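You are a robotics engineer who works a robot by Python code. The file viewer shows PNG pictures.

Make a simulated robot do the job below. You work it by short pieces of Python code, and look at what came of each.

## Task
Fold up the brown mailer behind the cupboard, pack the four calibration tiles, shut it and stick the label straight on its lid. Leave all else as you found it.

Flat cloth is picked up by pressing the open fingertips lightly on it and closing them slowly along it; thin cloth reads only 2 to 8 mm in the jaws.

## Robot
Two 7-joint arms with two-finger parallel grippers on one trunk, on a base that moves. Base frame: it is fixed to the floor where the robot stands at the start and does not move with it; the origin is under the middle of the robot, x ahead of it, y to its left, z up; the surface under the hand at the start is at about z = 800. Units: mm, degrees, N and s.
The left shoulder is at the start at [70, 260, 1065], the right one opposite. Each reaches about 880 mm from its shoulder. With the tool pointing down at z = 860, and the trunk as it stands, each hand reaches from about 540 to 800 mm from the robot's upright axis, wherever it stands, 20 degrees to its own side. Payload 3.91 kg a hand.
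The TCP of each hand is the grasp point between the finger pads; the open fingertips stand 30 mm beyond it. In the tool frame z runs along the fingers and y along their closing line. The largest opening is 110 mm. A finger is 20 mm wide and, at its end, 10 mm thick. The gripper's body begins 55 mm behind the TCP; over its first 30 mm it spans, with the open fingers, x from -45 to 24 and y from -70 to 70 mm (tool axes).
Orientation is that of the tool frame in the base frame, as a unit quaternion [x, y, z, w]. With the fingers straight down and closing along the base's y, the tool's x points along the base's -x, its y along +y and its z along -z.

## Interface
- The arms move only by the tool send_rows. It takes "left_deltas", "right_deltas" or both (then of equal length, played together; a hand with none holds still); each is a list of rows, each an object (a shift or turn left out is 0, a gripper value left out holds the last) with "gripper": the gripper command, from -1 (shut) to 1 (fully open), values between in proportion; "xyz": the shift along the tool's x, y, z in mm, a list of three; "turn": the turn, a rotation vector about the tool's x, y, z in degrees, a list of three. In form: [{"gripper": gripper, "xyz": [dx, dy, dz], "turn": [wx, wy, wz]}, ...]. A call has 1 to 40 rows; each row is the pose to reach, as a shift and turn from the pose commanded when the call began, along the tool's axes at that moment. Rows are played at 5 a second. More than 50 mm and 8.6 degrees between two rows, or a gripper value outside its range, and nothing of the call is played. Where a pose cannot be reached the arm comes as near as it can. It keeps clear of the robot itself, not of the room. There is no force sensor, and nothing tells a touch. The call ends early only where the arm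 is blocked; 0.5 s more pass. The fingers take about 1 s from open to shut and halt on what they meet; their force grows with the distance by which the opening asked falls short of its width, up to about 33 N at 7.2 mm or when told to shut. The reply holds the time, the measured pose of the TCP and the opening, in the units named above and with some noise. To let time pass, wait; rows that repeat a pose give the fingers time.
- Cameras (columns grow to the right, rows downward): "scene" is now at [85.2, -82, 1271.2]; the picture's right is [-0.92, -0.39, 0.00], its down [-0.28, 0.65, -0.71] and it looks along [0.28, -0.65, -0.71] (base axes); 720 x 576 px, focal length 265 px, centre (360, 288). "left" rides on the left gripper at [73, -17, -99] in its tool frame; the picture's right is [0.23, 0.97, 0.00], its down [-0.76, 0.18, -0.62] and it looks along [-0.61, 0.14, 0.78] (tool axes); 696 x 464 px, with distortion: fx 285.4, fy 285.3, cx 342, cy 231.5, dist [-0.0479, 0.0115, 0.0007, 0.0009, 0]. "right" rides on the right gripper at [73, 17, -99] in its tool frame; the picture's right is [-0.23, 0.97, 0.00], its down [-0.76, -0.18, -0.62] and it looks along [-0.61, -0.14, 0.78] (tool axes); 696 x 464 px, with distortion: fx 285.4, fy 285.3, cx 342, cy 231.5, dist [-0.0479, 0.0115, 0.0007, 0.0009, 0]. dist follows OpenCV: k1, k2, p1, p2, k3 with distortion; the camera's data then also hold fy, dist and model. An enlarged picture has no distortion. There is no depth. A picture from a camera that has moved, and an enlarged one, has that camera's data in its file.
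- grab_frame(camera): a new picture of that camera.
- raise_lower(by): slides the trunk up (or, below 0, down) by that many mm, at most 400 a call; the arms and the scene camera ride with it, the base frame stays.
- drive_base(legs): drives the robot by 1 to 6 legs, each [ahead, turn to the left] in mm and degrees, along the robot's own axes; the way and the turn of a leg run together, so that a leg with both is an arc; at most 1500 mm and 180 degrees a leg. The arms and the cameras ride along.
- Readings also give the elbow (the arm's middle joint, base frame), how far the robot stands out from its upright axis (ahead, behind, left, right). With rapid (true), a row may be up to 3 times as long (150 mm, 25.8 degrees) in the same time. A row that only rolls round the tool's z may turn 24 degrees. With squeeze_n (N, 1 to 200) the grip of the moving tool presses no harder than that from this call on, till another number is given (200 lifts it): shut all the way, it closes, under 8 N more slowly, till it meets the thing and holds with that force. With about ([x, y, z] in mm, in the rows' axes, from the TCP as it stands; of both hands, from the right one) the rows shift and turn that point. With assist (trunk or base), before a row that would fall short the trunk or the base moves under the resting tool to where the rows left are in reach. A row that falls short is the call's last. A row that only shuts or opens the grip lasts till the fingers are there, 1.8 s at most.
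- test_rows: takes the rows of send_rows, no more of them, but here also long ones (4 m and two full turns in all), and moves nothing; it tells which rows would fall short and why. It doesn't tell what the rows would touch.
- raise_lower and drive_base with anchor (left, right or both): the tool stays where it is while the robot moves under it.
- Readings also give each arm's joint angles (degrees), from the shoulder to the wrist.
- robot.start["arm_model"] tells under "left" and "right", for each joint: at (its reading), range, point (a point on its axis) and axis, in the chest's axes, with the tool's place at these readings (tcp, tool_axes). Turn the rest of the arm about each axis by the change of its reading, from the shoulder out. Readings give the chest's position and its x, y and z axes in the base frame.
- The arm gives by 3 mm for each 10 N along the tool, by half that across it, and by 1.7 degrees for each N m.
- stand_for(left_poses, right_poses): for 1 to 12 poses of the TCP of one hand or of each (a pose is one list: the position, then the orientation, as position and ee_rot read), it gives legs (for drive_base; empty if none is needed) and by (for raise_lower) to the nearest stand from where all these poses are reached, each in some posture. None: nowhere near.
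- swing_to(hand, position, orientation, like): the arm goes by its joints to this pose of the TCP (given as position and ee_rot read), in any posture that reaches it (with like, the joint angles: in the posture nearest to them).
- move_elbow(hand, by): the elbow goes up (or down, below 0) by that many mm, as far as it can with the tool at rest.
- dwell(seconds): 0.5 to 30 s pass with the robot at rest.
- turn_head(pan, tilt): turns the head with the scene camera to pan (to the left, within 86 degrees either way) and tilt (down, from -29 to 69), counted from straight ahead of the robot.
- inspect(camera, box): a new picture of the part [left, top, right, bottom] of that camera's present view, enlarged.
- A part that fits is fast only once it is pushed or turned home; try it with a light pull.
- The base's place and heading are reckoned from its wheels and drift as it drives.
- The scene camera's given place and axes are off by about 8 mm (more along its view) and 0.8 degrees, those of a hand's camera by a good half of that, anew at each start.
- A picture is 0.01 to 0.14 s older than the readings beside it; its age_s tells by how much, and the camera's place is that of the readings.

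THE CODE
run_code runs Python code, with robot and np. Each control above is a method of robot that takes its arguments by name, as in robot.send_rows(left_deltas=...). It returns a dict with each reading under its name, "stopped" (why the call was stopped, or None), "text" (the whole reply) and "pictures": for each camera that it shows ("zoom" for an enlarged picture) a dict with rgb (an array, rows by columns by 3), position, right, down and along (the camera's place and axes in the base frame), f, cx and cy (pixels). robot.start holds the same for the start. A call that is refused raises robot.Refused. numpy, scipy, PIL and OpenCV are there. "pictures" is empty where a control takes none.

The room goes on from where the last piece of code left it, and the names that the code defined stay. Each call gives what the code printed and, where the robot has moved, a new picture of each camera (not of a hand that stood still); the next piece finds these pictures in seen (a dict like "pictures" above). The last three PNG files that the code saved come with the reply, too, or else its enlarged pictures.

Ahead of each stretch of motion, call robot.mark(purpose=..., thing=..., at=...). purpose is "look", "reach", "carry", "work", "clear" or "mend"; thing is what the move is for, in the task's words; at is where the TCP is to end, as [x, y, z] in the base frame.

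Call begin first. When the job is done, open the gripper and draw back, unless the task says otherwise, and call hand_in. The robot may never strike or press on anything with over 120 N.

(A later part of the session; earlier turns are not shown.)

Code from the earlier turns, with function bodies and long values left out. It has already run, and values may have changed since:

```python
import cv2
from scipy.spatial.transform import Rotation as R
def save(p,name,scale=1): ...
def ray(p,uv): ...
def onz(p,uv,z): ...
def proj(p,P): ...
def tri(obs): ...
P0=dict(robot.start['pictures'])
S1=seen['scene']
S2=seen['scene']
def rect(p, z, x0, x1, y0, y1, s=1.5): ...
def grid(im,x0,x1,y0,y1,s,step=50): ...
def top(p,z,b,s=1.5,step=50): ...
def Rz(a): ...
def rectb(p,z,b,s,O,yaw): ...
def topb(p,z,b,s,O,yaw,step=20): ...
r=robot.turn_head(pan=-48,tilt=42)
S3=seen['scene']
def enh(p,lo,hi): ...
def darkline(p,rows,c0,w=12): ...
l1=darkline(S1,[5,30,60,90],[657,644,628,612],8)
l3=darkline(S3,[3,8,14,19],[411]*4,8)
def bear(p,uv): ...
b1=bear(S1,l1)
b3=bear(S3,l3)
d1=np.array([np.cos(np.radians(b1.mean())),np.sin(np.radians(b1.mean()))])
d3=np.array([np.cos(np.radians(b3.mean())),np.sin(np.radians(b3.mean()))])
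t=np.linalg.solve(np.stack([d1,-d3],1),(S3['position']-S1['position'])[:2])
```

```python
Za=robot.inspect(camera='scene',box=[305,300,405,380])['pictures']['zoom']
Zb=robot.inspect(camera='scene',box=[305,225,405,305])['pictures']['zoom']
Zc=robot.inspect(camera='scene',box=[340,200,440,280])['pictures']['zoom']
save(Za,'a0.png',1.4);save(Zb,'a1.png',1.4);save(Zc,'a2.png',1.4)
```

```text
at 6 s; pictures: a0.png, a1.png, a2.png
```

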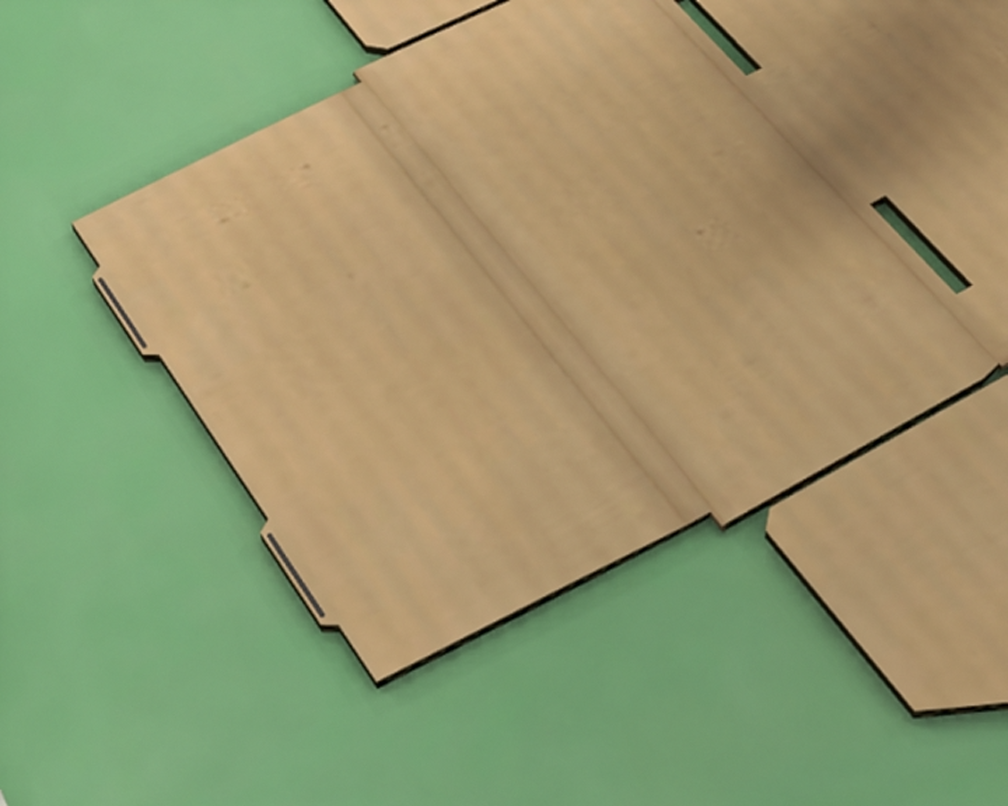

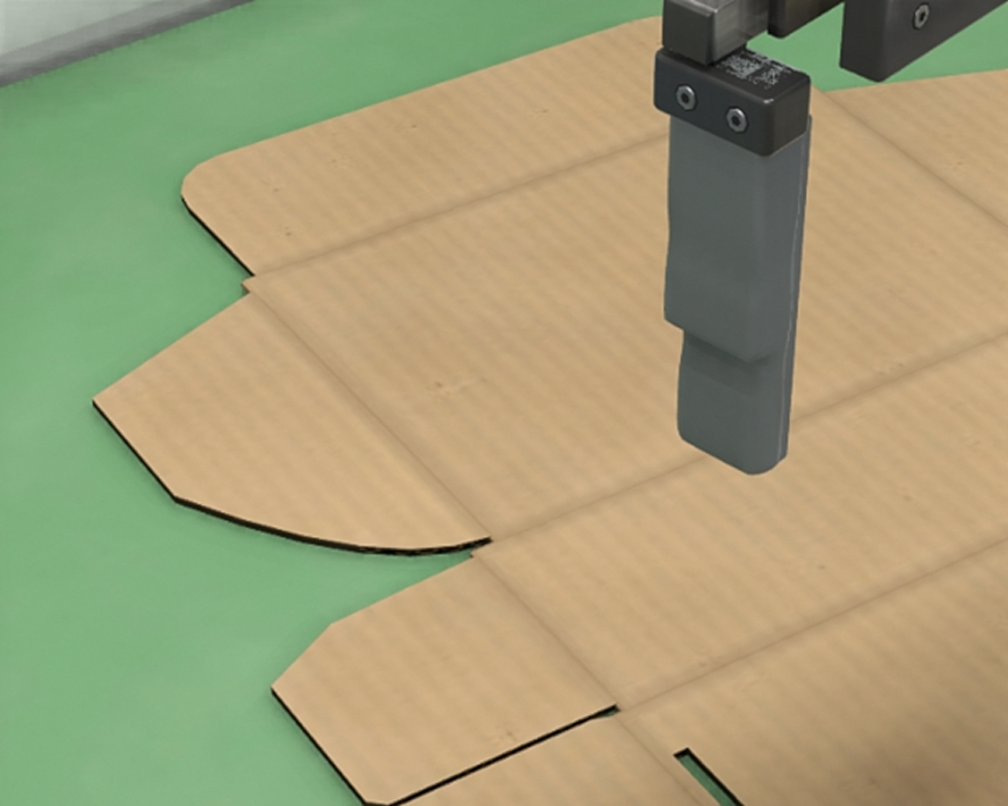

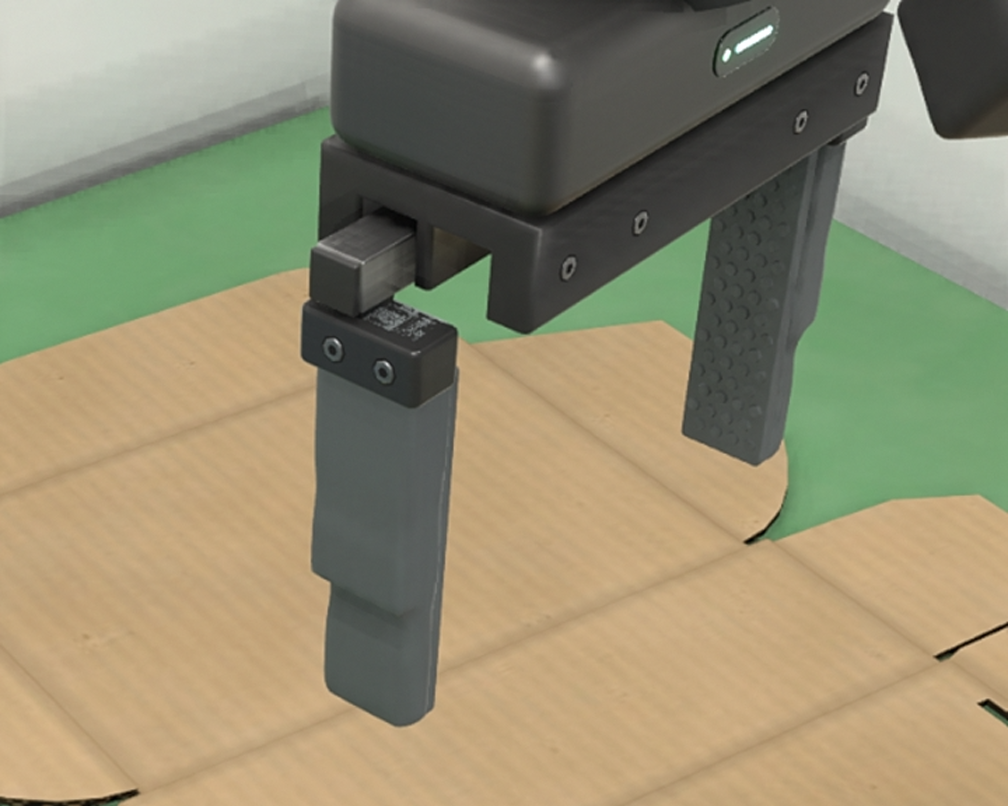

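```python
from scipy.optimize import least_squares
AM=robot.start['arm_model']
def rotm(a,th):
    x,y,z=a;c=np.cos(th);s=np.sin(th);C=1-c
    return np.array([[c+x*x*C,x*y*C-z*s,x*z*C+y*s],[y*x*C+z*s,c+y*y*C,y*z*C-x*s],[z*x*C-y*s,z*y*C+x*s,c+z*z*C]])
KM={}
for h in AM:
    m=AM[h];ax=np.array(m['axis']);ax/=np.linalg.norm(ax,axis=1,keepdims=True)
    U,_,Vt=np.linalg.svd(np.array(m['tool_axes']).T)
    KM[h]=dict(at=np.array(m['at']),pt=np.array(m['point']),ax=ax,tcp=np.array(m['tcp']),Rt=U@Vt,lo=np.array(m['range'])[:,0],hi=np.array(m['range'])[:,1])
def fk(h,q):
    m=KM[h];Rm=np.eye(3);t=np.zeros(3);pts=np.zeros((7,3));axs=np.zeros((7,3))
    for i in range(7):
        pts[i]=Rm@m['pt'][i]+t;axs[i]=Rm@m['ax'][i]
        Ri=rotm(m['ax'][i],np.radians(q[i]-m['at'][i]))
        t=t+Rm@(m['pt'][i]-Ri@m['pt'][i]);Rm=Rm@Ri
    return Rm@m['tcp']+t,Rm@m['Rt'],pts,axs
for h in KM:
    p,Rt,pts,axs=fk(h,np.zeros(7));print(h,p);print(np.round(Rt,2));print(np.hstack([pts,axs]))
print('legs',onz(S1,[(250,557),(215,548),(535,497),(560,480),(300,560),(365,533),(432,565)],0))
Zl=robot.inspect(camera='scene',box=[180,400,400,576])['pictures']['zoom']
save(enh(Zl,0,140),'a0.png');save(enh(S1,0,140)[400:],'a1.png',1.8)
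```

```text
left [  70.   260.3 -878.1]
[[-1. -0.  0.]
 [-0.  1. -0.]
 [-0. -0. -1.]]
[[  69.9  188.     0.     0.    -1.     0. ]
 [  69.9  260.4   -0.     1.     0.     0. ]
 [  70.   260.3 -113.5   -0.     0.     1. ]
 [ 101.   260.3 -378.4    0.    -1.     0. ]
 [  70.   260.3 -610.5    1.     0.     0. ]
 [  70.   260.3 -688.1    0.    -1.     0. ]
 [  70.   260.3 -743.1   -0.     0.     1. ]]
right [  69.9 -260.2 -878. ]
[[-1.  0. -0.]
 [ 0.  1. -0.]
 [ 0. -0. -1.]]
[[  69.9 -187.5    0.1    0.    -1.     0. ]
 [  69.9 -259.9    0.1   -1.    -0.    -0. ]
 [  69.9 -260.  -113.5    0.    -0.    -1. ]
 [ 100.9 -260.  -378.3   -0.    -1.     0. ]
 [  69.8 -260.1 -610.3   -1.     0.     0. ]
 [  69.8 -260.1 -688.    -0.    -1.     0. ]
 [  69.9 -260.2 -743.    -0.    -0.    -1. ]]
legs [[ 359.5  285.     0. ]
 [ 424.   397.8    0. ]
 [ 152.1 -758.5    0. ]
 [ 159.6 -898.1    0. ]
 [ 294.   126.6    0. ]
 [ 281.7 -103.7    0. ]
 [ 130.8 -285.9    0. ]]
at 6 s; pictures: a0.png, a1.png
```

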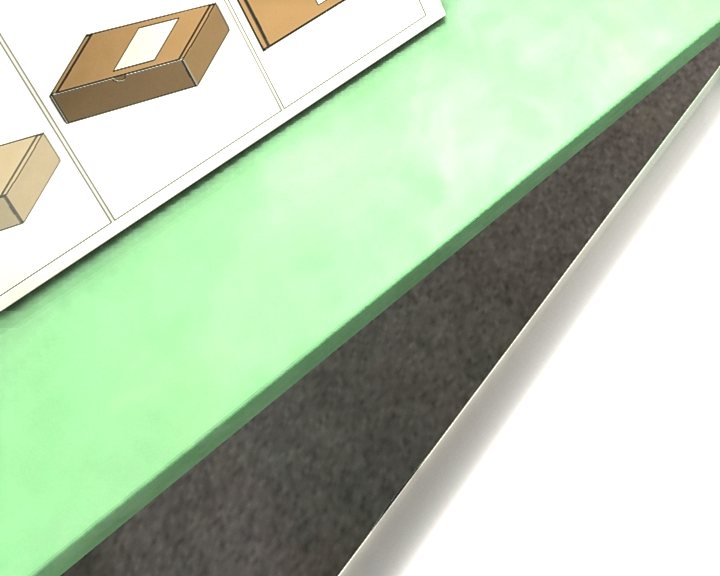

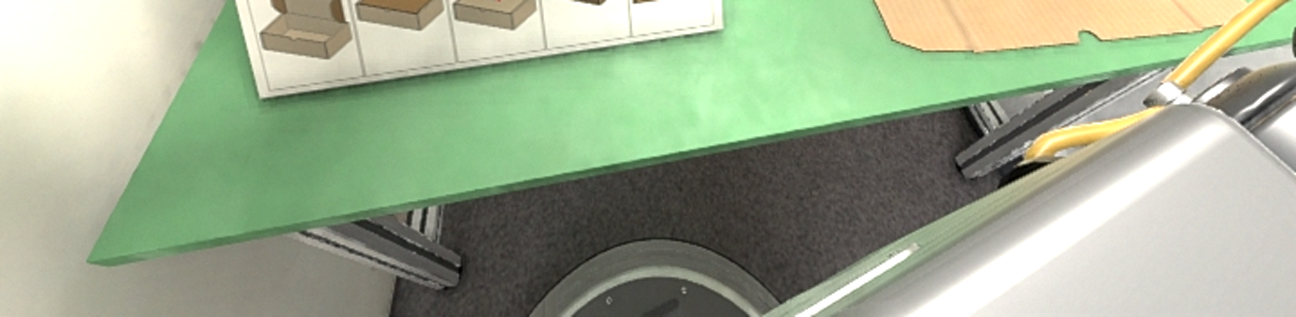

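```python
TY=-11.3
RT=Rz(TY)
def b2t(p): return np.asarray(p,float)@RT
def t2b(p): return np.asarray(p,float)@RT.T
R0=np.diag([-1.,1,-1])
def ori(yaw=0,tilt=0,tdir=0):
    # tool down, yawed about vertical; then fingers leaned by tilt toward horizontal direction tdir
    a=np.array([np.sin(np.radians(tdir)),-np.cos(np.radians(tdir)),0])
    return rotm(a,np.radians(tilt))@Rz(yaw)@R0
def armspheres(h,q):
    p,Rt,pts,axs=fk(h,q)
    S=[];
    for f in (0.3,0.55,0.8): S.append((pts[1]+(pts[3]-pts[1])*f,66))
    S.append((pts[3],86))
    for f in (0.35,0.65): S.append((pts[3]+(pts[4]-pts[3])*f,52))
    S.append((pts[4],62));S.append((pts[5],58));S.append((pts[6],45))
    sg=-1 if h=='left' else 1
    S.append((p+Rt@np.array([75,17*sg,-101]),32))
    for yy in(-42,0,42): S.append((p+Rt@np.array([-8,yy,-84]),36))
    return np.array([s[0] for s in S]),np.array([s[1] for s in S],float),p,Rt
WALLY=-762
def boarddist(T):
    a=np.array([343,800.]);b=np.array([483,1069.]);d=b-a
    xz=T[:,[0,2]];t=np.clip((xz-a)@d/(d@d),0,1);e=np.linalg.norm(xz-(a+t[:,None]*d),axis=1)
    dy=np.maximum(0,np.maximum(-109-T[:,1],T[:,1]-316))
    return np.hypot(e,dy)
def envclear(Cw,r):
    T=b2t(Cw)
    return np.stack([T[:,1]-WALLY-r,885-T[:,0]-r,np.hypot(np.maximum(0,395-T[:,1]),np.maximum(0,np.maximum(T[:,0]-545,-270-T[:,0])))-r,boarddist(T)-r,np.hypot(np.maximum(0,T[:,2]-800),np.maximum(0,262-T[:,0]))-r],1)
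def trunkclear(C,r):
    lo=np.array([-150,-170,-700]);hi=np.array([125,170,260])
    return np.linalg.norm(np.maximum(0,np.maximum(lo-C,C-hi)),axis=1)-r
def ik(h,P,Rw,chest,q0,wreg=0.03,margin=25,qn=None):
    # chest=(pos,yaw)
    Rc=Rz(chest[1]);Pc=(np.asarray(P)-chest[0])@Rc;Rl=Rc.T@Rw;m=KM[h]
    qn=np.array(q0 if qn is None else qn,float)
    def f(q):
        C,r,p,Rt=armspheres(h,q)
        e=np.concatenate([p-Pc,R.from_matrix(Rt@Rl.T).as_rotvec()*300])
        c=envclear(C@Rc.T+chest[0],r)[:8].min(1)
        lim=np.maximum(0,np.maximum(m['lo']+10-q,q-m['hi']+10))
        return np.concatenate([e*3,wreg*(q-qn),0.15*np.maximum(0,margin-c),0.15*np.maximum(0,20-trunkclear(C,r)[1:9]),0.3*lim])
    s=least_squares(f,np.clip(q0,m['lo']+1.1,m['hi']-1.1),bounds=(m['lo']+1,m['hi']-1),max_nfev=40,xtol=1e-4,ftol=1e-4)
    q=s.x;C,r,p,Rt=armspheres(h,q)
    return q,np.linalg.norm(s.fun[:6])/3,envclear(C@Rc.T+chest[0],r).min(),trunkclear(C,r)[1:9].min()
BO=np.array([326,-543,800.]);BY=-15.2
def B(u,v,w): return BO+Rz(BY)@np.array([u,v,w])
def BR(yaw=0,tilt=0,tdir=0): return Rz(BY)@ori(yaw,tilt,tdir)
import time
poses={'left':[((20,60,33),(0,0,0)),((0,230,30),(0,0,0)),((0,100,110),(0,30,-90)),((-130,150,50),(0,0,0)),((280,125,30),(0,0,0)),((50,125,230),(0,20,0)),((0,-60,33),(0,0,0)),((0,60,60),(0,25,90))],
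'right':[((-130,-60,30),(0,0,0)),((0,-200,30),(0,0,0)),((0,-100,110),(0,20,90)),((130,-150,50),(0,0,0)),((280,-125,30),(0,0,0)),((0,60,33),(0,0,0)),((0,-60,60),(0,25,-90))]}
qn={'left':np.array([30,15,0,70,0,-95,0.]),'right':np.array([30,15,0,70,0,-95,0.])}
t0=time.time()
for (X,Y,hd,zc) in [(-40,-330,-10,1350),(-40,-330,-10,1430),(-40,-330,-10,1270),(0,-280,-20,1350),(0,-200,-30,1350),(20,-400,-4,1400),(-60,-400,-4,1300)]:
    ch=(t2b([X,Y,zc]),hd+TY);print('stand',X,Y,hd,zc)
    for h in poses:
        out=[]
        for P,o in poses[h]:
            q,e,c,tc=ik(h,B(*P),BR(*o),ch,qn[h]);out.append(f'{e:.0f}/{c:.0f}/{tc:.0f}[{q[3]:.0f},{q[4]:.0f},{q[5]:.0f}]')
        print('  ',h,' '.join(out))
print(time.time()-t0)
```

```text
stand -40 -330 -10 1350
   left 0/81/-7[65,-50,-96] 0/63/18[93,31,-104] 0/112/-15[92,77,-114] 0/98/18[110,24,-109] 71/101/70[10,-0,-63] 12/99/23[109,0,-114] 0/81/11[38,-47,-78] 0/82/4[61,24,-113]
   right 0/59/20[108,15,-105] 0/15/24[87,-1,-101] 6/72/-28[96,1,-114] 0/56/44[54,-1,-91] 83/71/78[11,0,-63] 0/81/-21[69,48,-97] 0/53/32[81,0,-113]
stand -40 -330 -10 1430
   left 0/81/13[47,-40,-74] 0/24/16[76,-38,-87] 14/109/-42[78,83,-99] 0/98/-9[96,15,-94] 105/122/62[10,0,-55] 0/142/28[102,6,-104] 17/86/1[29,-24,-66] 0/82/8[34,-32,-92]
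   right 0/78/0[93,-16,-90] 0/15/26[71,-4,-86] 0/71/3[74,75,-107] 0/56/56[26,-0,-70] 117/71/70[10,-0,-55] 0/81/13[49,-47,-73] 0/69/24[65,9,-98]
stand -40 -330 -10 1270
   left 0/72/7[80,45,-113] 13/53/-2[105,1,-114] 18/87/-54[108,21,-114] 36/70/-6[120,1,-114] 43/74/77[10,0,-72] 62/57/25[111,0,-114] 10/82/-18[68,17,-103] 53/48/7[62,-0,-114]
   right 22/62/-1[119,1,-114] 4/15/26[98,0,-114] 61/87/-31[103,0,-114] 0/56/45[68,-0,-105] 56/71/85[10,-0,-71] 0/81/4[84,43,-114] 53/45/38[87,0,-114]
stand 0 -280 -20 1350
   left 0/81/-9[72,66,-102] 0/57/20[104,16,-105] 0/93/-14[104,83,-113] 0/97/16[114,29,-109] 23/70/77[10,0,-66] 35/41/35[117,-0,-114] 0/81/12[43,-60,-79] 18/70/-4[67,0,-114]
   right 0/78/19[108,15,-105] 0/15/20[83,-5,-100] 11/74/-29[93,1,-114] 0/56/41[49,-3,-89] 91/79/68[10,-0,-62] 0/81/-28[68,66,-99] 0/77/29[82,-1,-111]
stand 0 -200 -30 1350
   left 0/70/-9[72,46,-99] 0/45/20[104,17,-105] 0/81/-24[103,83,-107] 0/71/18[110,31,-110] 19/51/85[10,0,-66] 40/8/41[113,-0,-114] 0/81/14[41,-35,-82] 8/76/2[60,-0,-114]
   right 0/78/18[99,34,-105] 0/15/34[63,-10,-93] 0/71/7[76,29,-114] 15/60/67[11,-0,-68] 138/96/62[10,0,-59] 0/81/6[54,-73,-88] 0/82/29[73,-2,-104]
stand 20 -400 -4 1400
   left 0/81/7[64,-77,-83] 0/63/9[93,38,-96] 0/112/-45[95,83,-114] 0/98/7[108,70,-104] 50/101/58[10,-0,-60] 0/128/24[117,-2,-112] 0/81/9[44,-67,-62] 0/82/-1[70,24,-111]
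   right 0/11/-8[106,-27,-96] 0/10/4[96,4,-95] 0/14/-1[102,67,-114] 0/25/18[71,-0,-92] 38/38/70[10,-0,-61] 0/50/0[62,-75,-81] 0/18/17[83,-18,-112]
stand -60 -400 -4 1300
   left 0/81/5[73,55,-108] 0/63/20[96,7,-110] 14/117/-47[100,20,-114] 15/87/-4[117,2,-114] 71/100/75[10,0,-67] 33/99/23[109,0,-114] 0/81/-16[63,-27,-99] 27/64/11[68,0,-114]
   right 0/11/2[113,9,-114] 0/15/13[97,-5,-111] 30/64/-37[103,0,-114] 0/28/40[66,3,-101] 60/38/84[10,-0,-68] 0/64/-4[65,70,-108] 37/27/27[79,-0,-114]
7.244550466537476
at 6 s; pictures: none, as the robot has not moved
```

```python
print('chest corner',tri([(S3,(459,351)),(P0['scene'],(351,316)),(S1,(650,459))]))
print('edge',tri([(S3,(459,351)),(P0['scene'],(351,316))]))
def pose7(P,Rm): return [float(x) for x in P]+[float(x) for x in R.from_matrix(Rm).as_quat()]
r=robot.test_rows(right_deltas=[{'xyz':[0,0,100]},{'xyz':[0,0,160]},{'xyz':[-100,100,300]},{'xyz':[-100,100,500]}]);print({k:v for k,v in r.items() if k!='pictures'})
r=robot.stand_for(left_poses=[pose7(B(20,60,33),BR())],right_poses=[pose7(B(-130,-60,30),BR()),pose7(B(0,-200,30),BR())]);print({k:v for k,v in r.items() if k!='pictures'})
```

```text
chest corner (array([ 131.6, -178.9, 1136.7]), [1.9731766291098751, 1.9145123043618202, 2.319851389986431])
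edge (array([ 128.5, -169.7, 1150.5]), [0.2647798037605958, 0.26477980376061744])
{'stopped': None, 'text': 'right hand would fall short: row 3, 4 (row 3: joint 1, 2 at its end (1 is at the shoulder); short by 13.0 mm and 0.0 degrees; another posture of the arm reaches the last pose; with assist the robot looks for a place from which the rows are in reach)', 'right hand would fall short': 'row 3, 4 (row 3: joint 1, 2 at its end (1 is at the shoulder); short by 13.0 mm and 0.0 degrees; another posture of the arm reaches the last pose; with assist the robot looks for a place from which the rows are in reach)'}
{'stopped': None, 'text': 'legs: [[0.0, -90.0], [150.0, 0.0], [0.0, 60.0]]\nby: 0.0', 'legs': [[0.0, -90.0], [150.0, 0.0], [0.0, 60.0]], 'by': 0.0}
at 6 s; pictures: scene
```

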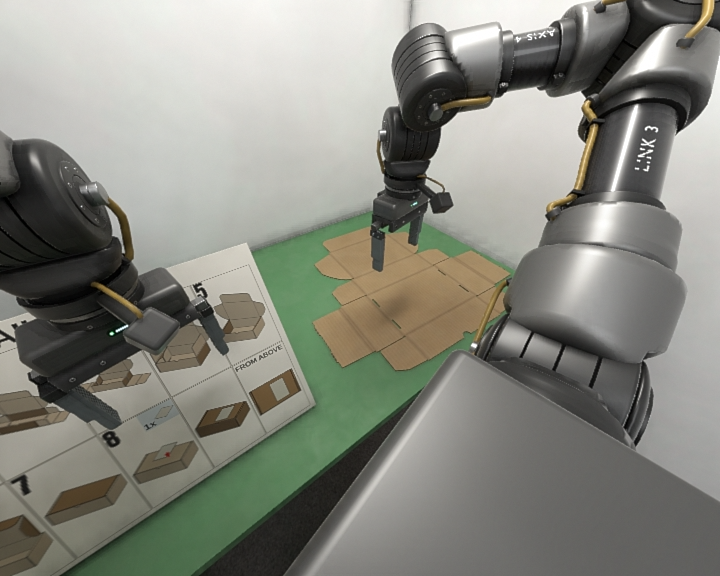

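```python
def trunkclear(C,r):
    d1=np.linalg.norm(np.maximum(0,np.maximum(np.array([-130,-180,-120])-C,C-np.array([130,180,80]))),axis=1)
    d2=np.linalg.norm(np.maximum(0,np.maximum(np.array([-130,-140,-700])-C,C-np.array([115,140,0]))),axis=1)
    return np.minimum(d1,d2)-r
poses={'left':[((30,60,33),(0,0,0)),((315,70,30),(0,35,0)),((60,70,230),(0,70,0)),((0,240,30),(0,5,0)),((0,100,170),(0,20,0)),((0,80,60),(0,0,0)),((-100,160,60),(0,0,0)),((70,170,70),(0,40,0))],
'right':[((-112,-60,30),(90,3,0)),((-40,-60,100),(90,3,0)),((50,-20,33),(0,0,0)),((0,-100,30),(0,0,0)),((0,40,170),(0,20,0)),((0,60,60),(0,0,0)),((-100,-160,60),(0,0,0)),((70,-170,70),(0,40,0))]}
for (X,Y,hd,zc) in [(-30,-270,-15,1400),(-30,-270,-15,1360),(-60,-270,-15,1360),(0,-270,-15,1400),(0,-250,-22,1380),(-30,-310,-10,1380)]:
    ch=(t2b([X,Y,zc]),hd+TY);print('stand',X,Y,hd,zc)
    for h in poses:
        out=[]
        for P,o in poses[h]:
            q,e,c,tc=ik(h,B(*P),BR(*o),ch,qn[h]);out.append(f'{e:.0f}/{c:.0f}/{tc:.0f}[{q[1]:.0f},{q[3]:.0f},{q[4]:.0f},{q[5]:.0f}]')
        print('  ',h,' '.join(out))
```

```text
stand -30 -270 -15 1400
   left 0/81/8[-13,54,-20,-83] 77/75/41[-13,10,0,-32] 0/94/81[1,95,12,-105] 0/51/30[1,90,12,-90] 0/104/41[3,101,8,-104] 0/108/10[-11,72,-2,-94] 0/108/20[1,99,13,-101] 0/67/62[11,84,44,-68]
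   right 0/76/19[-2,96,-34,-93] 0/131/18[-3,96,-1,-103] 0/81/18[-9,58,-4,-86] 0/78/34[-3,74,-2,-91] 0/125/36[-0,103,3,-98] 0/108/12[-11,73,-4,-94] 0/62/30[-0,99,-2,-101] 0/44/48[1,83,-13,-52]
stand -30 -270 -15 1360
   left 0/81/5[-14,64,-8,-92] 57/62/45[-14,10,0,-35] 0/51/86[5,101,-3,-108] 0/51/38[2,97,10,-98] 0/86/36[0,105,2,-110] 0/108/10[-11,79,16,-101] 0/108/20[1,105,10,-108] 0/59/74[16,92,44,-78]
   right 0/76/19[-1,104,-10,-100] 0/131/19[-3,102,-1,-110] 0/81/18[-9,67,-2,-94] 0/78/34[-3,81,-1,-98] 0/133/31[-2,107,0,-105] 0/108/12[-10,79,10,-101] 0/62/32[-0,105,-0,-108] 0/44/39[-1,90,-16,-60]
stand -60 -270 -15 1360
   left 0/81/9[-14,56,-19,-89] 78/70/48[-13,10,0,-34] 0/73/90[5,98,7,-103] 0/51/37[1,92,10,-96] 0/106/35[-0,101,4,-108] 0/108/8[-12,73,11,-99] 0/108/19[0,102,14,-108] 0/67/68[13,88,38,-74]
   right 0/76/18[-1,99,-3,-99] 0/131/19[-7,96,-12,-109] 0/81/18[-10,58,-4,-90] 0/78/30[-4,74,-1,-96] 0/140/26[-4,101,2,-103] 0/108/6[-13,72,3,-98] 0/62/34[-1,100,-1,-107] 0/44/43[-1,84,-13,-58]
stand 0 -270 -15 1400
   left 0/81/6[-13,62,-10,-87] 58/66/37[-14,10,-0,-33] 0/75/76[1,98,-0,-109] 0/51/38[2,94,13,-91] 0/83/43[3,104,5,-106] 0/108/2[-11,75,32,-95] 0/108/21[2,102,11,-101] 0/67/68[13,88,50,-72]
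   right 0/76/20[-2,100,-38,-93] 0/131/19[-1,102,1,-104] 0/81/20[-8,67,2,-89] 0/78/31[-2,81,-2,-93] 0/115/44[2,108,1,-100] 0/108/7[-9,76,42,-96] 0/62/32[-0,103,-2,-101] 0/44/46[1,89,-15,-53]
stand 0 -250 -22 1380
   left 0/81/12[-11,71,5,-93] 31/52/46[-10,10,0,-36] 0/155/-55[-15,95,83,-24] 0/50/56[5,101,13,-95] 0/54/48[5,109,1,-111] 0/96/18[-7,82,36,-101] 0/108/30[4,108,10,-105] 0/35/69[14,91,74,-76]
   right 0/76/18[-1,100,-13,-96] 0/131/18[-3,99,5,-107] 0/81/14[-10,62,-14,-89] 0/78/29[-5,77,-3,-94] 0/151/25[-3,106,-0,-101] 0/108/7[-12,75,28,-98] 0/62/25[-1,100,-4,-104] 0/44/36[-2,85,-18,-56]
stand -30 -310 -10 1380
   left 0/81/5[-13,61,-14,-89] 68/68/40[-15,10,-0,-33] 0/84/86[3,101,0,-104] 0/51/31[1,92,9,-93] 0/116/39[2,105,4,-106] 0/108/10[-11,76,23,-98] 0/108/22[1,103,8,-105] 0/67/66[12,89,40,-69]
   right 0/76/19[-1,103,-22,-97] 0/105/19[-2,103,1,-108] 0/81/19[-8,68,2,-92] 0/78/32[-2,83,1,-96] 0/90/39[1,107,2,-103] 0/108/13[-10,78,20,-99] 0/62/35[0,107,1,-105] 0/44/44[1,93,-8,-57]
at 6 s; pictures: none, as the robot has not moved
```

```python
ST=(t2b([-10,-265,1265]),-18+TY)
print('stand',ST)
# lid path for left hand
for th,al in[(0,35),(20,40),(45,55),(70,70),(90,80),(115,95)]:
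    tip=np.array([76.5+238*np.cos(np.radians(th)),0,238*np.sin(np.radians(th))]);Rm=ori(0,al,0)
    P=tip-Rm@np.array([10,0,30]);P[1]=70
    q,e,c,tc=ik('left',B(*P),Rz(BY)@Rm,ST,qn['left']);print(th,q,round(e),round(c),round(tc))
print(ik('right',B(-45,-20,33),BR(0,25,0),ST,qn['right']))
ch0=(np.array([-0.8,-1.5,1265]),0)
for h,P,o in[('right',(390,-230,1010),(0,30,0)),('left',(400,170,1160),(-10,65,-15))]:
    q1,e,c,tc=ik(h,P,ori(*o),ch0,np.array([10,8,0,110,0,-85,0.]));print(h,q1,e,c,tc)
    q0=KM[h]['at']
    for f in np.linspace(0,1,9):
        C,r,p,Rt=armspheres(h,q0+(q1-q0)*f);print('  ',p+ch0[0],C[3]+ch0[0],envclear(C+ch0[0],r).min(0),round(trunkclear(C,r)[1:].min()))
```

```text
stand (array([ -61.7, -257.9, 1265. ]), -29.3)
0 [ 50.8 -10.2 -34.7  33.5   9.6 -57.2  39.7] 0 37 45
20 [ 45.8  -8.5 -37.2  57.2  30.7 -70.7  20.2] 0 25 39
45 [ 45.5  -7.4 -56.9  75.9  81.8 -72.3 -14.2] 0 25 36
70 [  78.1    9.4 -110.9  106.3   29.1 -109.3   86.3] 0 23 107
90 [  77.6    8.1 -110.4  114.2    0.2 -114.   113.1] 48 21 104
115 [  0.3 -14.6 -72.9 108.9  83.    6.2 -33.4] 0 100 -86
(array([  5.9,   7.1, -35.1, 116.6,  -0.9, -94.1,  23.3]), np.float64(0.0029379922521206576), np.float64(60.840507959362185), np.float64(62.31698270024293))
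right [  50.2   42.2  -88.3  143.    63.4 -114.    27.4] 48.82275293176101 12.77678653071591 129.78659675797002
   [ 354.  -453.7 1191.7] [ 134.8 -564.  1484.8] [149.3 391.1 657.  272.3 439.7] 184
   [ 403.8 -453.4 1147.7] [ 105.3 -603.  1426.7] [105.3 364.2 670.2 250.7 384.4] 202
   [ 453.8 -434.9 1127.4] [  91.  -628.6 1359. ] [ 77.4 339.  678.5 220.  319.2] 216
   [ 494.1 -414.2 1125.6] [  93.8 -639.6 1287.8] [ 67.2 324.5 664.8 185.8 275.4] 222
   [ 518.6 -398.3 1124.5] [ 113.6 -635.7 1219.4] [ 74.9 321.7 634.6 152.  248.8] 220
   [ 526.5 -380.4 1107. ] [ 148.5 -617.4 1159.7] [ 99.7 329.2 601.2 115.2 228.5] 210
   [ 517.  -346.7 1068.8] [ 194.7 -586.1 1113.7] [139.4 346.1 560.9  67.7 209.3] 193
   [ 485.9 -291.5 1020.7] [ 247.3 -543.8 1084.4] [191.2 373.1 512.   11.  196.4] 164
   [ 428.  -226.3  979.6] [ 301.1 -492.6 1073.1] [251.9 407.2 462.8  12.8 187.1] 130
left [  28.6   -6.7  -13.8  143.     0.2 -113.3    5.6] 109.48384728161085 51.95253737971575 25.37018495198724
   [ 383.6  -42.8 1210.9] [ 382.6  201.8 1471.4] [719.6 442.4  36.1 204.5 458.9] 61
   [ 358.  -129.3 1193.4] [ 416.2  200.3 1407.3] [667.1 430.1  31.1 184.9 419.1] 73
   [ 326.2 -200.3 1228.3] [ 436.9  199.5 1337.9] [628.7 409.6  27.8 198.7 419.5] 84
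   [ 319.9 -229.6 1301.6] [ 444.1  199.4 1265.5] [639.5 402.6  26.5 128.7 379.5] 88
   [ 356.5 -205.4 1374.9] [ 437.1  200.  1192.6] [655.9 409.5  27.3  69.  306.6] 84
   [ 426.1 -133.6 1405.3] [ 416.   201.1 1122. ] [721.2 430.4  30.3  40.  236. ] 73
   [ 495.6  -34.9 1369.4] [ 381.3  202.8 1056.3] [803.7 417.5  35.4  40.2 170.3] 56
   [ 527.7   64.4 1274.9] [333.8 204.8 998.2] [866.1 418.8  42.7  55.  112.2] 37
   [ 501.1  142.5 1155.1] [275.1 207.2 950.3] [927.1 452.5  52.   84.4  67.8] 25
at 6 s; pictures: none, as the robot has not moved
```

```python
ch0=(np.array([-0.8,-1.5,1425]),0)
for h,P,o in[('right',(370,-250,1030),(0,15,0)),('left',(400,120,1150),(-15,45,-15))]:
    q1,e,c,tc=ik(h,P,ori(*o),ch0,np.array([10,8,0,110,0,-85,0.]));print(h,q1,round(e),round(c),round(tc))
    q0=KM[h]['at']
    for f in np.linspace(0,1,7):
        C,r,p,Rt=armspheres(h,q0+(q1-q0)*f);print('  ',p+ch0[0],C[3]+ch0[0],envclear(C+ch0[0],r).min(0),round(trunkclear(C,r)[1:].min()))
for X,Y,hd,zc in[(20,-290,-6,1330),(40,-290,-6,1380),(20,-280,-12,1300),(60,-290,-8,1400)]:
  ST=(t2b([X,Y,zc]),hd+TY);print(X,Y,hd,zc)
  for th,al in[(0,40),(20,40),(45,50),(70,60),(90,70),(115,90)]:
    tip=np.array([76.5+238*np.cos(np.radians(th)),0,238*np.sin(np.radians(th))]);Rm=ori(0,al,0)
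    P=tip-Rm@np.array([10,0,30]);P[1]=-70
    q,e,c,tc=ik('right',B(*P),Rz(BY)@Rm,ST,qn['right']);print('  ',th,q,round(e),round(c),round(tc))
  for P,o in[((-40,60,33),(0,10,0)),((-40,60,33),(0,20,-45)),((0,240,30),(0,0,0)),((0,80,60),(0,0,0))]:
    q,e,c,tc=ik('left',B(*P),BR(*o),ST,qn['left']);print('   L',q,round(e),round(c),round(tc))
```

```text
right [  -6.     3.2   -5.3  134.6    2.6 -113.4    3.7] 0 70 52
   [ 354.  -453.7 1351.7] [ 134.8 -564.  1644.8] [149.3 391.1 657.  396.2 599.7] 184
   [ 420.9 -448.2 1282.3] [ 114.7 -624.8 1525.2] [ 85.8 349.2 676.  339.9 509.5] 214
   [ 475.7 -435.7 1242. ] [  94.8 -638.7 1391.7] [ 68.2 325.  681.3 281.6 417.4] 221
   [ 501.3 -435.1 1206.6] [  77.9 -604.  1261.7] [ 99.  326.9 666.1 227.2 350.9] 202
   [ 488.5 -427.7 1148.5] [  66.  -525.  1151.9] [174.1 351.7 637.4 169.4 278.3] 161
   [ 440.2 -372.4 1073.7] [  60.1 -412.  1076.7] [283.8 392.4 583.3  98.3 216.5] 112
   [ 370. -250. 1030.] [  60.2 -279.6 1046. ] [413.7 442.7 493.2  70.1 201.2] 52
left [   6.9   10.   -31.6  143.   -12.4 -101.7   32. ] 18 -21 70
   [ 383.6  -42.8 1370.9] [ 382.6  201.8 1631.4] [719.6 442.4  36.1 358.6 618.9] 61
   [ 364.8 -125.4 1321.7] [ 434.1  217.8 1521. ] [671.  416.   10.4 297.2 543.9] 86
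   [ 350.9 -184.8 1333. ] [ 447.1  234.6 1399.2] [654.7 406.5  -8.7 256.4 513.2] 96
   [ 382.1 -186.1 1362.7] [ 419.6  252.2 1279.1] [678.5 428.  -20.5 156.8 393.1] 87
   [ 443.2 -120.7 1346.7] [ 354.   270.4 1174.3] [741.1 410.4 -25.5 131.  288.3] 65
   [ 471.9   -8.9 1260.1] [ 257.4  289.2 1096.7] [809.5 439.6 -25.  164.  218. ] 56
   [ 413.8  113.1 1140.9] [ 140.5  308.4 1055.4] [879.1 515.8 -20.9 167.5 229.1] 70
20 -290 -6 1330
   0 [ 33.3  -1.6 -10.7  52.3   2.1 -45.7   7.3] 0 27 42
   20 [ 30.2  -1.1 -10.1  72.8   3.3 -63.    5.2] 0 108 41
   45 [ 21.3   3.9 -15.9 100.5   8.3 -71.3   6.5] 0 86 50
   70 [ 13.6   7.7 -30.1 123.5  52.  -71.1 -25. ] 0 73 60
   90 [ -6.6  -0.5 -21.3 138.   36.2 -56.8 -27.6] 0 136 19
   115 [-35.7  -0.  -11.9 134.9   7.7  -8.8  -8.1] 0 119 13
   L [ 19.9  -7.9 -70.5  86.2  42.3 -99.8  30.7] 0 81 13
   L [ 15.3  -4.8 -44.5  92.  -59.6 -82.5 108.2] 0 68 15
   L [   6.9   -0.5  -28.9  100.9    9.7 -107.4   21.6] 0 46 20
   L [  20.9  -11.4  -53.4   83.9   34.  -108.3   23. ] 0 89 7
40 -290 -6 1380
   0 [ 31.6  -1.7 -11.2  45.7   2.4 -37.5   7.7] 0 27 40
   20 [ 26.2  -0.4 -11.   70.2   3.  -56.5   6.4] 0 108 41
   45 [ 15.6   3.7 -15.7  98.9   9.7 -64.1   4.9] 0 90 51
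   70 [  2.    2.1 -18.2 121.8  27.2 -61.8 -13.9] 0 111 38
   90 [-16.1  -1.  -14.5 133.5  18.2 -46.1 -14. ] 0 142 20
   115 [-38.7   1.6 -11.8 126.8   8.2   2.4  -5.8] 0 119 17
   L [ 18.6  -9.2 -51.7  76.6 -56.9 -88.9 111.2] 0 81 12
   L [ 11.   -0.3 -56.2  90.  -17.5 -76.3  77. ] 0 68 17
   L [  3.4   0.1 -30.5  95.8  12.1 -98.8  20.6] 0 51 20
   L [  20.4  -15.2  -60.5   70.9   69.5 -101.2   -6. ] 0 108 -6
20 -280 -12 1300
   0 [ 38.1  -6.5 -12.2  48.3   2.3 -46.9   4.1] 0 27 35
   20 [ 35.5  -4.1 -14.4  68.7  -0.  -64.4   7.9] 0 108 37
   45 [ 26.7  -0.5 -18.   97.3   5.2 -73.6   6.1] 0 92 39
   70 [ 23.1  13.6 -39.9 121.3  41.  -77.1  -5.4] 0 24 72
   90 [  3.7   0.1 -31.4 137.6  52.8 -63.3 -39.3] 0 128 19
   115 [-30.6  -1.1 -12.3 138.1   2.1 -18.   -7.8] 0 119 11
   L [  17.6   -4.3  -59.7   96.3   14.1 -105.5   54. ] 0 59 20
   L [ 12.8  -1.8 -62.3 102.1  44.7 -92.3  27.2] 0 53 10
   L [   4.2   -0.6  -21.7  109.4    2.6 -113.5   27.4] 0 37 20
   L [  18.6   -9.1  -44.6   93.5   16.8 -114.    37.7] 0 64 13
60 -290 -8 1400
   0 [ 30.6  -3.  -12.7  43.3   2.8 -34.2   7.3] 0 27 36
   20 [ 24.5  -0.6 -13.9  69.4   2.9 -54.    7.8] 0 105 39
   45 [ 13.3   3.  -17.6  98.4  10.5 -61.1   4. ] 0 92 50
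   70 [ -1.5   0.8 -17.9 120.9  22.6 -58.  -12.2] 0 120 30
   90 [-19.4  -1.  -14.5 131.6  14.3 -41.4 -11.8] 0 146 20
   115 [-39.9   2.5 -12.6 123.4   7.1   6.9  -5.3] 0 119 18
   L [ 16.6  -5.7 -56.8  79.  -45.  -87.2 105.9] 0 81 10
   L [  7.8   1.2 -59.6  90.1  -2.6 -74.   67.2] 0 68 18
   L [ -0.5   1.4 -29.3  96.6   9.5 -95.6  23.9] 0 48 28
   L [ 15.9 -12.8 -58.9  74.7  62.5 -98.    1.4] 0 108 -16
at 6 s; pictures: none, as the robot has not moved
```

```python
def simdrive(p0,hd0,legs,n=12):
    out=[];p=np.array(p0,float);hd=hd0
    for a,tn in legs:
        for i in range(n):
            hd+=tn/n/2;p=p+a/n*np.array([np.cos(np.radians(hd)),np.sin(np.radians(hd))]);hd+=tn/n/2;out.append((p.copy(),hd))
    return out
ch0=(np.array([-0.8,-1.5,1420]),0)
qR,e,c,tc=ik('right',(325,-170,1010),ori(10,8,0),ch0,np.array([0,5,0,110,0,-95,0.]));print(qR,e,c,tc)
q0=KM['right']['at']
for f in np.linspace(0,1,7):
    C,r,p,Rt=armspheres('right',q0+(q-q0)*0+(qR-q0)*f);print('  ',p+ch0[0],C[3]+ch0[0],envclear(C+ch0[0],r).min(0),round(trunkclear(C,r)[1:].min()))
legs=[[0,-107],[185,0],[125,62],[0,26]]
tr=simdrive([-3.7,1.4],-0.2,legs)
mins=[]
for p,hd in tr:
    row=[]
    for h,q in(('right',qR),('left',KM['left']['at'])):
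        C,r,_,_=armspheres(h,q);row.append(envclear(C@Rz(hd).T+[p[0],p[1],1420],r).min(0))
    mins.append(np.concatenate(row))
print(np.min(mins,0));print(b2t([*tr[-1][0],0]),tr[-1][1]-TY)
```

```text
[ -11.7   -4.6  -10.4  133.7  -17.8 -114.    14.4] 14.859645318308246 85.61237934736583 -1.6058977106103498
   [ 354.  -453.7 1346.7] [ 134.8 -564.  1639.8] [149.3 391.1 657.  391.9 594.7] 184
   [ 406.  -459.3 1256.7] [ 115.  -627.2 1510.9] [ 83.5 359.  676.7 329.  492.4] 215
   [ 444.8 -442.9 1182.9] [  90.7 -636.9 1368.4] [ 69.2 345.5 681.  256.5 378.7] 220
   [ 459.2 -416.8 1118.7] [  65.6 -591.7 1232.9] [108.6 357.3 657.4 181.3 291.1] 196
   [ 441.4 -372.4 1056. ] [  43.5 -498.2 1124.4] [196.  390.5 600.  109.3 233.6] 148
   [ 392.5 -291.4 1005.8] [  28.3 -370.  1058.6] [318.7 437.3 521.3  60.6 216.8] 94
   [ 324.1 -171.   999.9] [  22.6 -225.9 1045. ] [458.9 489.  425.3  85.6 227.4] -2
[ 69.9 519.6 308.6 122.3 247.4  90.4 337.5  79.  355.8 613.9]
[  27.6 -291.2    0. ] -7.900000000000002
at 6 s; pictures: none, as the robot has not moved
```

```python
PR0=(352,-225,1015);RR0=ori(8,14,0)
qR,e,c,tc=ik('right',PR0,RR0,ch0,np.array([0,5,0,110,0,-95,0.]));print(qR,e,c,tc)
for f in np.linspace(0,1,9):
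    C,r,p,Rt=armspheres('right',q0+(qR-q0)*f);print('  ',p+ch0[0],envclear(C+ch0[0],r).min(0),round(trunkclear(C,r)[1:].min()))
for legs in ([[0,-107],[185,0],[125,62],[0,26]],[[0,-118],[125,0],[200,80],[0,19]],[[0,-122],[100,0],[235,90],[0,13]]):
  tr=simdrive([-3.7,1.4],-0.2,legs)
  mins=[]
  for p,hd in tr:
    row=[]
    for h,q in(('right',qR),('left',KM['left']['at'])):
        C,r,_,_=armspheres(h,q);row.append(envclear(C@Rz(hd).T+[p[0],p[1],1420],r).min(0))
    mins.append(np.concatenate(row))
  print(np.min(mins,0));print(b2t([*tr[-1][0],0]),tr[-1][1]-TY)
```

```text
[  -8.9    1.4   -7.5  135.2   -4.2 -112.4    3.4] 0.025204129224893238 80.55516274471469 39.23618861455816
   [ 354.  -453.7 1346.7] [149.3 391.1 657.  391.9 594.7] 184
   [ 399.8 -454.2 1286. ] [ 97.2 362.  672.6 348.2 528.4] 208
   [ 441.1 -443.4 1239.9] [ 70.7 339.8 680.6 300.3 446.1] 221
   [ 471.6 -432.6 1204.8] [ 71.9 331.8 680.2 251.6 378.5] 219
   [ 485.3 -424.8 1170.4] [100.8 338.  661.2 204.3 325.2] 201
   [ 478.5 -412.3 1128.1] [155.1 356.7 633.8 156.8 282.9] 170
   [ 451.1 -380.9 1078.3] [230.9 384.9 595.8 107.5 237.6] 133
   [ 406.7 -318.5 1033.7] [322.3 419.6 541.6  68.7 210.2] 94
   [ 352. -225. 1015.] [422.5 458.6 472.4  80.6 209. ] 39
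[ 17.6 497.3 322.8 117.7 236.6  90.4 337.5  79.  355.8 613.9]
[  27.6 -291.2    0. ] -7.900000000000002
[ 31.1 501.3 271.4 122.1 239.4 112.3 333.1  81.5 356.1 613.9]
[  32.  -288.4    0. ] -7.900000000000098
[ 41.6 495.7 252.9 123.7 234.  123.5 321.4  82.4 356.2 613.9]
[  46.9 -286.     0. ] -7.899999999999931
at 6 s; pictures: none, as the robot has not moved
```

```python
robot.mark(purpose='reach',thing='brown mailer',at=[354.5,-452.9,1345])
r=robot.raise_lower(by=355);print(r['text'])
```

```text
t: 10.6
left_position: [384.1, -41.9, 1365.1]
left_ee_rot: [-0.001, 1.0, 0.0, 0.0]
left_opening: 110.1
left_joint angles: [122.9, -4.0, -85.9, 102.3, -83.7, 32.3, -160.7]
left_elbow: [385.4, 203.6, 1626.3]
right_position: [355.3, -453.7, 1346.1]
right_ee_rot: [0.0, 1.0, -0.001, -0.001]
right_opening: 109.9
right_joint angles: [-9.4, 125.2, 21.1, 127.1, -74.0, 32.5, 141.3]
right_elbow: [134.9, -563.5, 1640.9]
trunk travel left (down, up): [-930.0, 10.0]
robot x, y, heading: [-3.7, 1.4, -0.2]
stands out: [462.0, 284.0, 323.0, 647.0]
chest position: [0.1, 0.8, 1419.9]
chest axes: [[1.0, 0.0, -0.0001], [0.0, 1.0, 0.0002], [0.0001, -0.0002, 1.0]]
head pan, tilt: [-47.9, 42.0]
at 11 s; pictures: scene, right, left
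```

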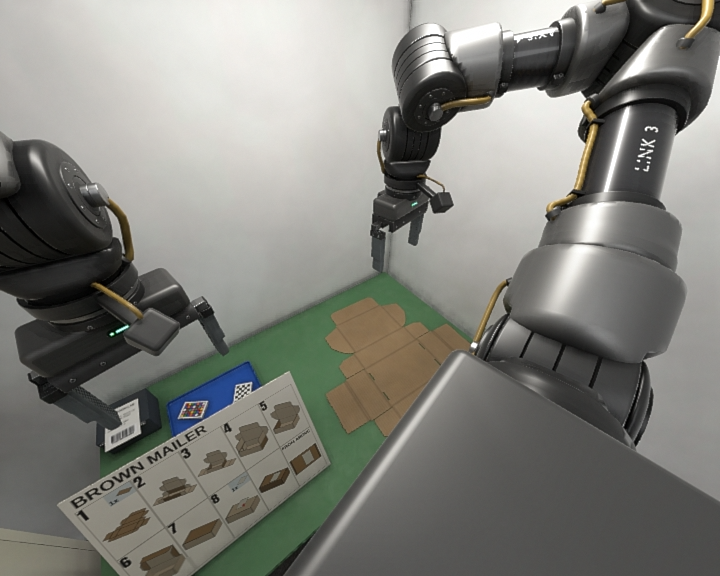

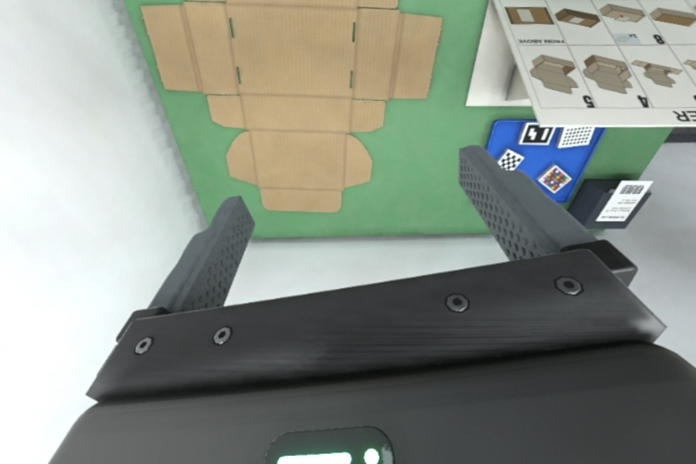

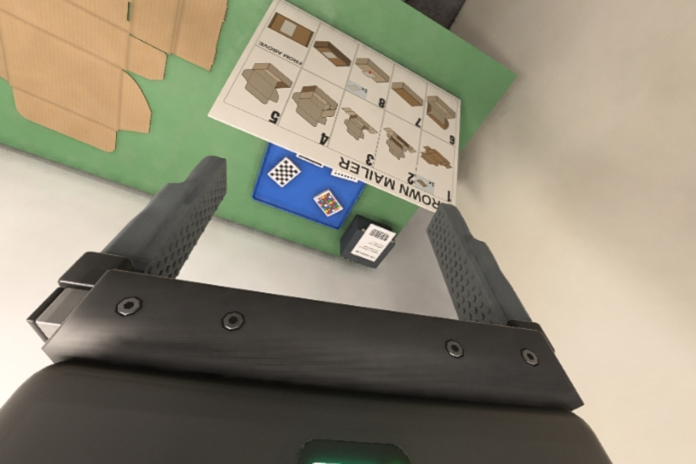

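```python
H1=dict(seen)
def zoom(cam,box): return robot.inspect(camera=cam,box=[int(b) for b in box])['pictures']['zoom']
TR=zoom('right',[480,105,660,235]);TL=zoom('left',[240,135,420,275]);TS=zoom('scene',[90,340,280,470])
LR=zoom('right',[560,160,676,240]);LL=zoom('left',[310,200,426,280]);LS=zoom('scene',[80,370,200,466])
IB=zoom('left',[215,40,465,205])
save(np.hstack([TR['rgb'][:460],TL['rgb'][:460]]) if TR['rgb'].shape[0]>=460 else TR,'a0.png')
save(LS,'a1.png');save(IB['rgb'][::-1,::-1],'a2.png',1.5)
print(TR['rgb'].shape,TL['rgb'].shape)
```

```text
(460, 696, 3) (460, 696, 3)
at 11 s; pictures: a0.png, a1.png, a2.png
```

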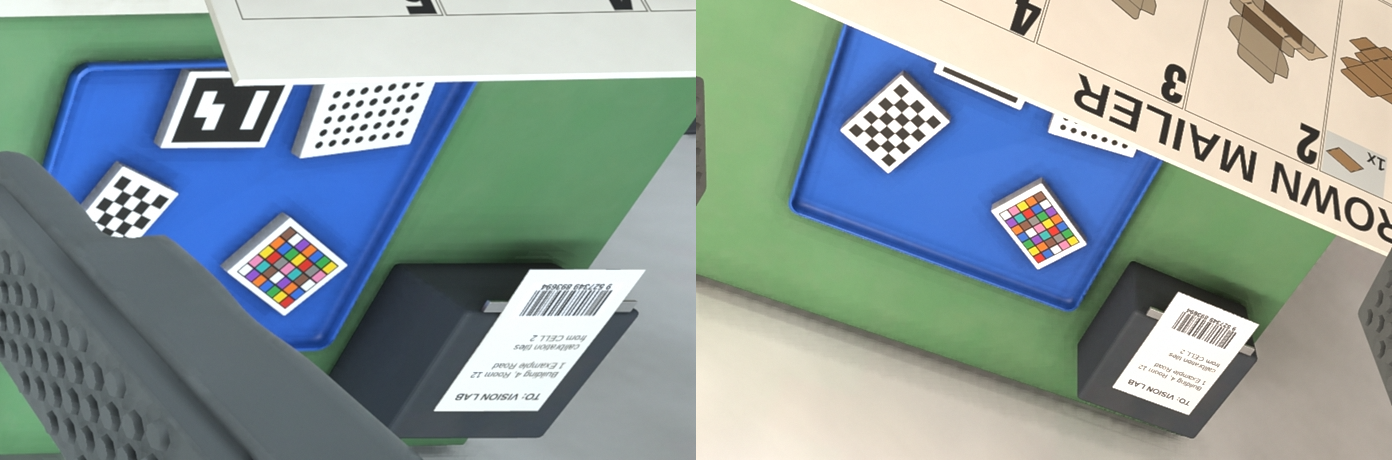

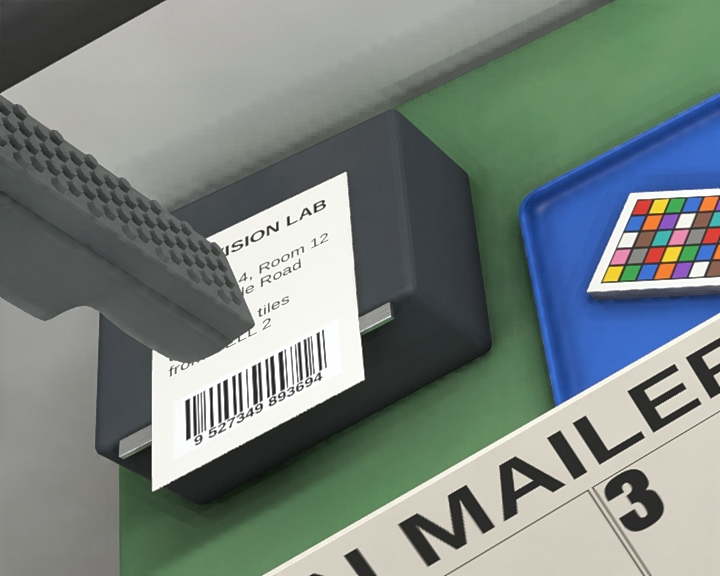

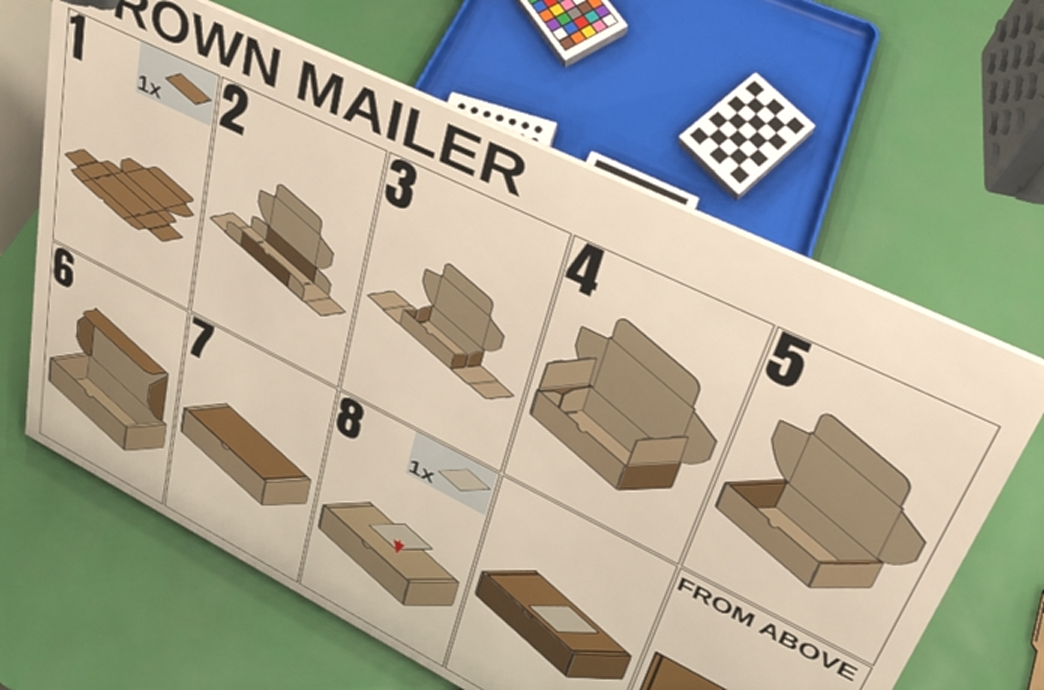

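```python
def T3(obs):
    X,e=tri(obs);return f'{X} table {b2t(X)} err {np.round(e,1)}'
o=696
print('label near right',T3([(TR,(528,269)),(TL,(1178-o,292)),(LS,(364,380))]))
print('label near left',T3([(TR,(645,269)),(TL,(1259-o,324)),(LS,(152,490))]))
print('label far right',T3([(TR,(435,411)),(TL,(1113-o,384)),(LS,(346,172))]))
print('label far left',T3([(TR,(538,411)),(TL,(1190-o,414))]))
print('disp far right top',T3([(TL,(1078-o,400)),(LS,(400,110))]))
print('bar right',T3([(TR,(484,302)),(LS,(393,316))]))
for n,a,b in[('col1',(283,214),(1042,179)),('col2',(347,265),(1086,240)),('col3',(286,317),(1037,269)),('col4',(224,268),(993,210)),('chk1',(119,162),(903,71)),('chk2',(178,195),(950,121)),('aru1',(161,147),(934,72)),('aru2',(265,147),(1020,108)),('dot1',(300,157),(1049,131)),('dot2',(411,148),(1134,156))]:
    print(n,T3([(TR,a),(TL,(b[0]-o,b[1]))]))
print('table corner',b2t(onz(H1['scene'],[(386,273),(465,341),(230,352)],800)))
save(top(TR,818,(520,900,-200,220),2.4),'a0.png')
save(zoom('scene',[340,220,440,300]),'a1.png')
```

```text
label near right [723.5 120.6 873.8] table [685.8 260.  873.8] err [1.  7.4 6.5]
label near left [740.3 194.6 874.4] table [687.8 335.9 874.4] err [1.2 7.4 6.3]
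label far right [830.2  93.7 879. ] table [795.7 254.6 879. ] err [1.9 6.9 6.9]
label far left [839.5 157.3 889.6] table [792.4 318.8 889.6] err [0.3 0.3]
disp far right top [1194.4  138.1  517.1] table [1144.2  369.5  517.1] err [1.5 1.5]
bar right [751.  111.2 863.7] table [714.6 256.2 863.7] err [1.3 1.3]
col1 [680.6  -7.2 819.3] table [668.9 126.3 819.3] err [1.1 1.1]
col2 [724.2  38.3 830. ] table [702.6 179.4 830. ] err [0.5 0.5]
col3 [759.3   4.6 832.4] table [743.7 153.3 832.4] err [0.2 0.2]
col4 [715.5 -40.3 821.7] table [709.5 100.7 821.7] err [1.8 1.8]
chk1 [ 614.4 -124.1  820.8] table [626.8  -1.3 820.8] err [1. 1.]
chk2 [644.1 -85.  826.5] table [648.3  42.9 826.5] err [0.3 0.3]
aru1 [ 606.9 -101.5  826.8] table [615.   19.4 826.8] err [1.3 1.3]
aru2 [620.9 -35.7 827.9] table [615.9  86.6 827.9] err [0.5 0.5]
dot1 [634.6 -10.9 826.8] table [624.4 113.7 826.8] err [1. 1.]
dot2 [641.6  56.8 828.6] table [618.  181.4 828.6] err [0.7 0.7]
table corner [[ 875.4 -765.8  800. ]
 [ 379.1 -736.7  800. ]
 [ 865.6    1.7  800. ]]
at 11 s; pictures: a0.png, a1.png
```

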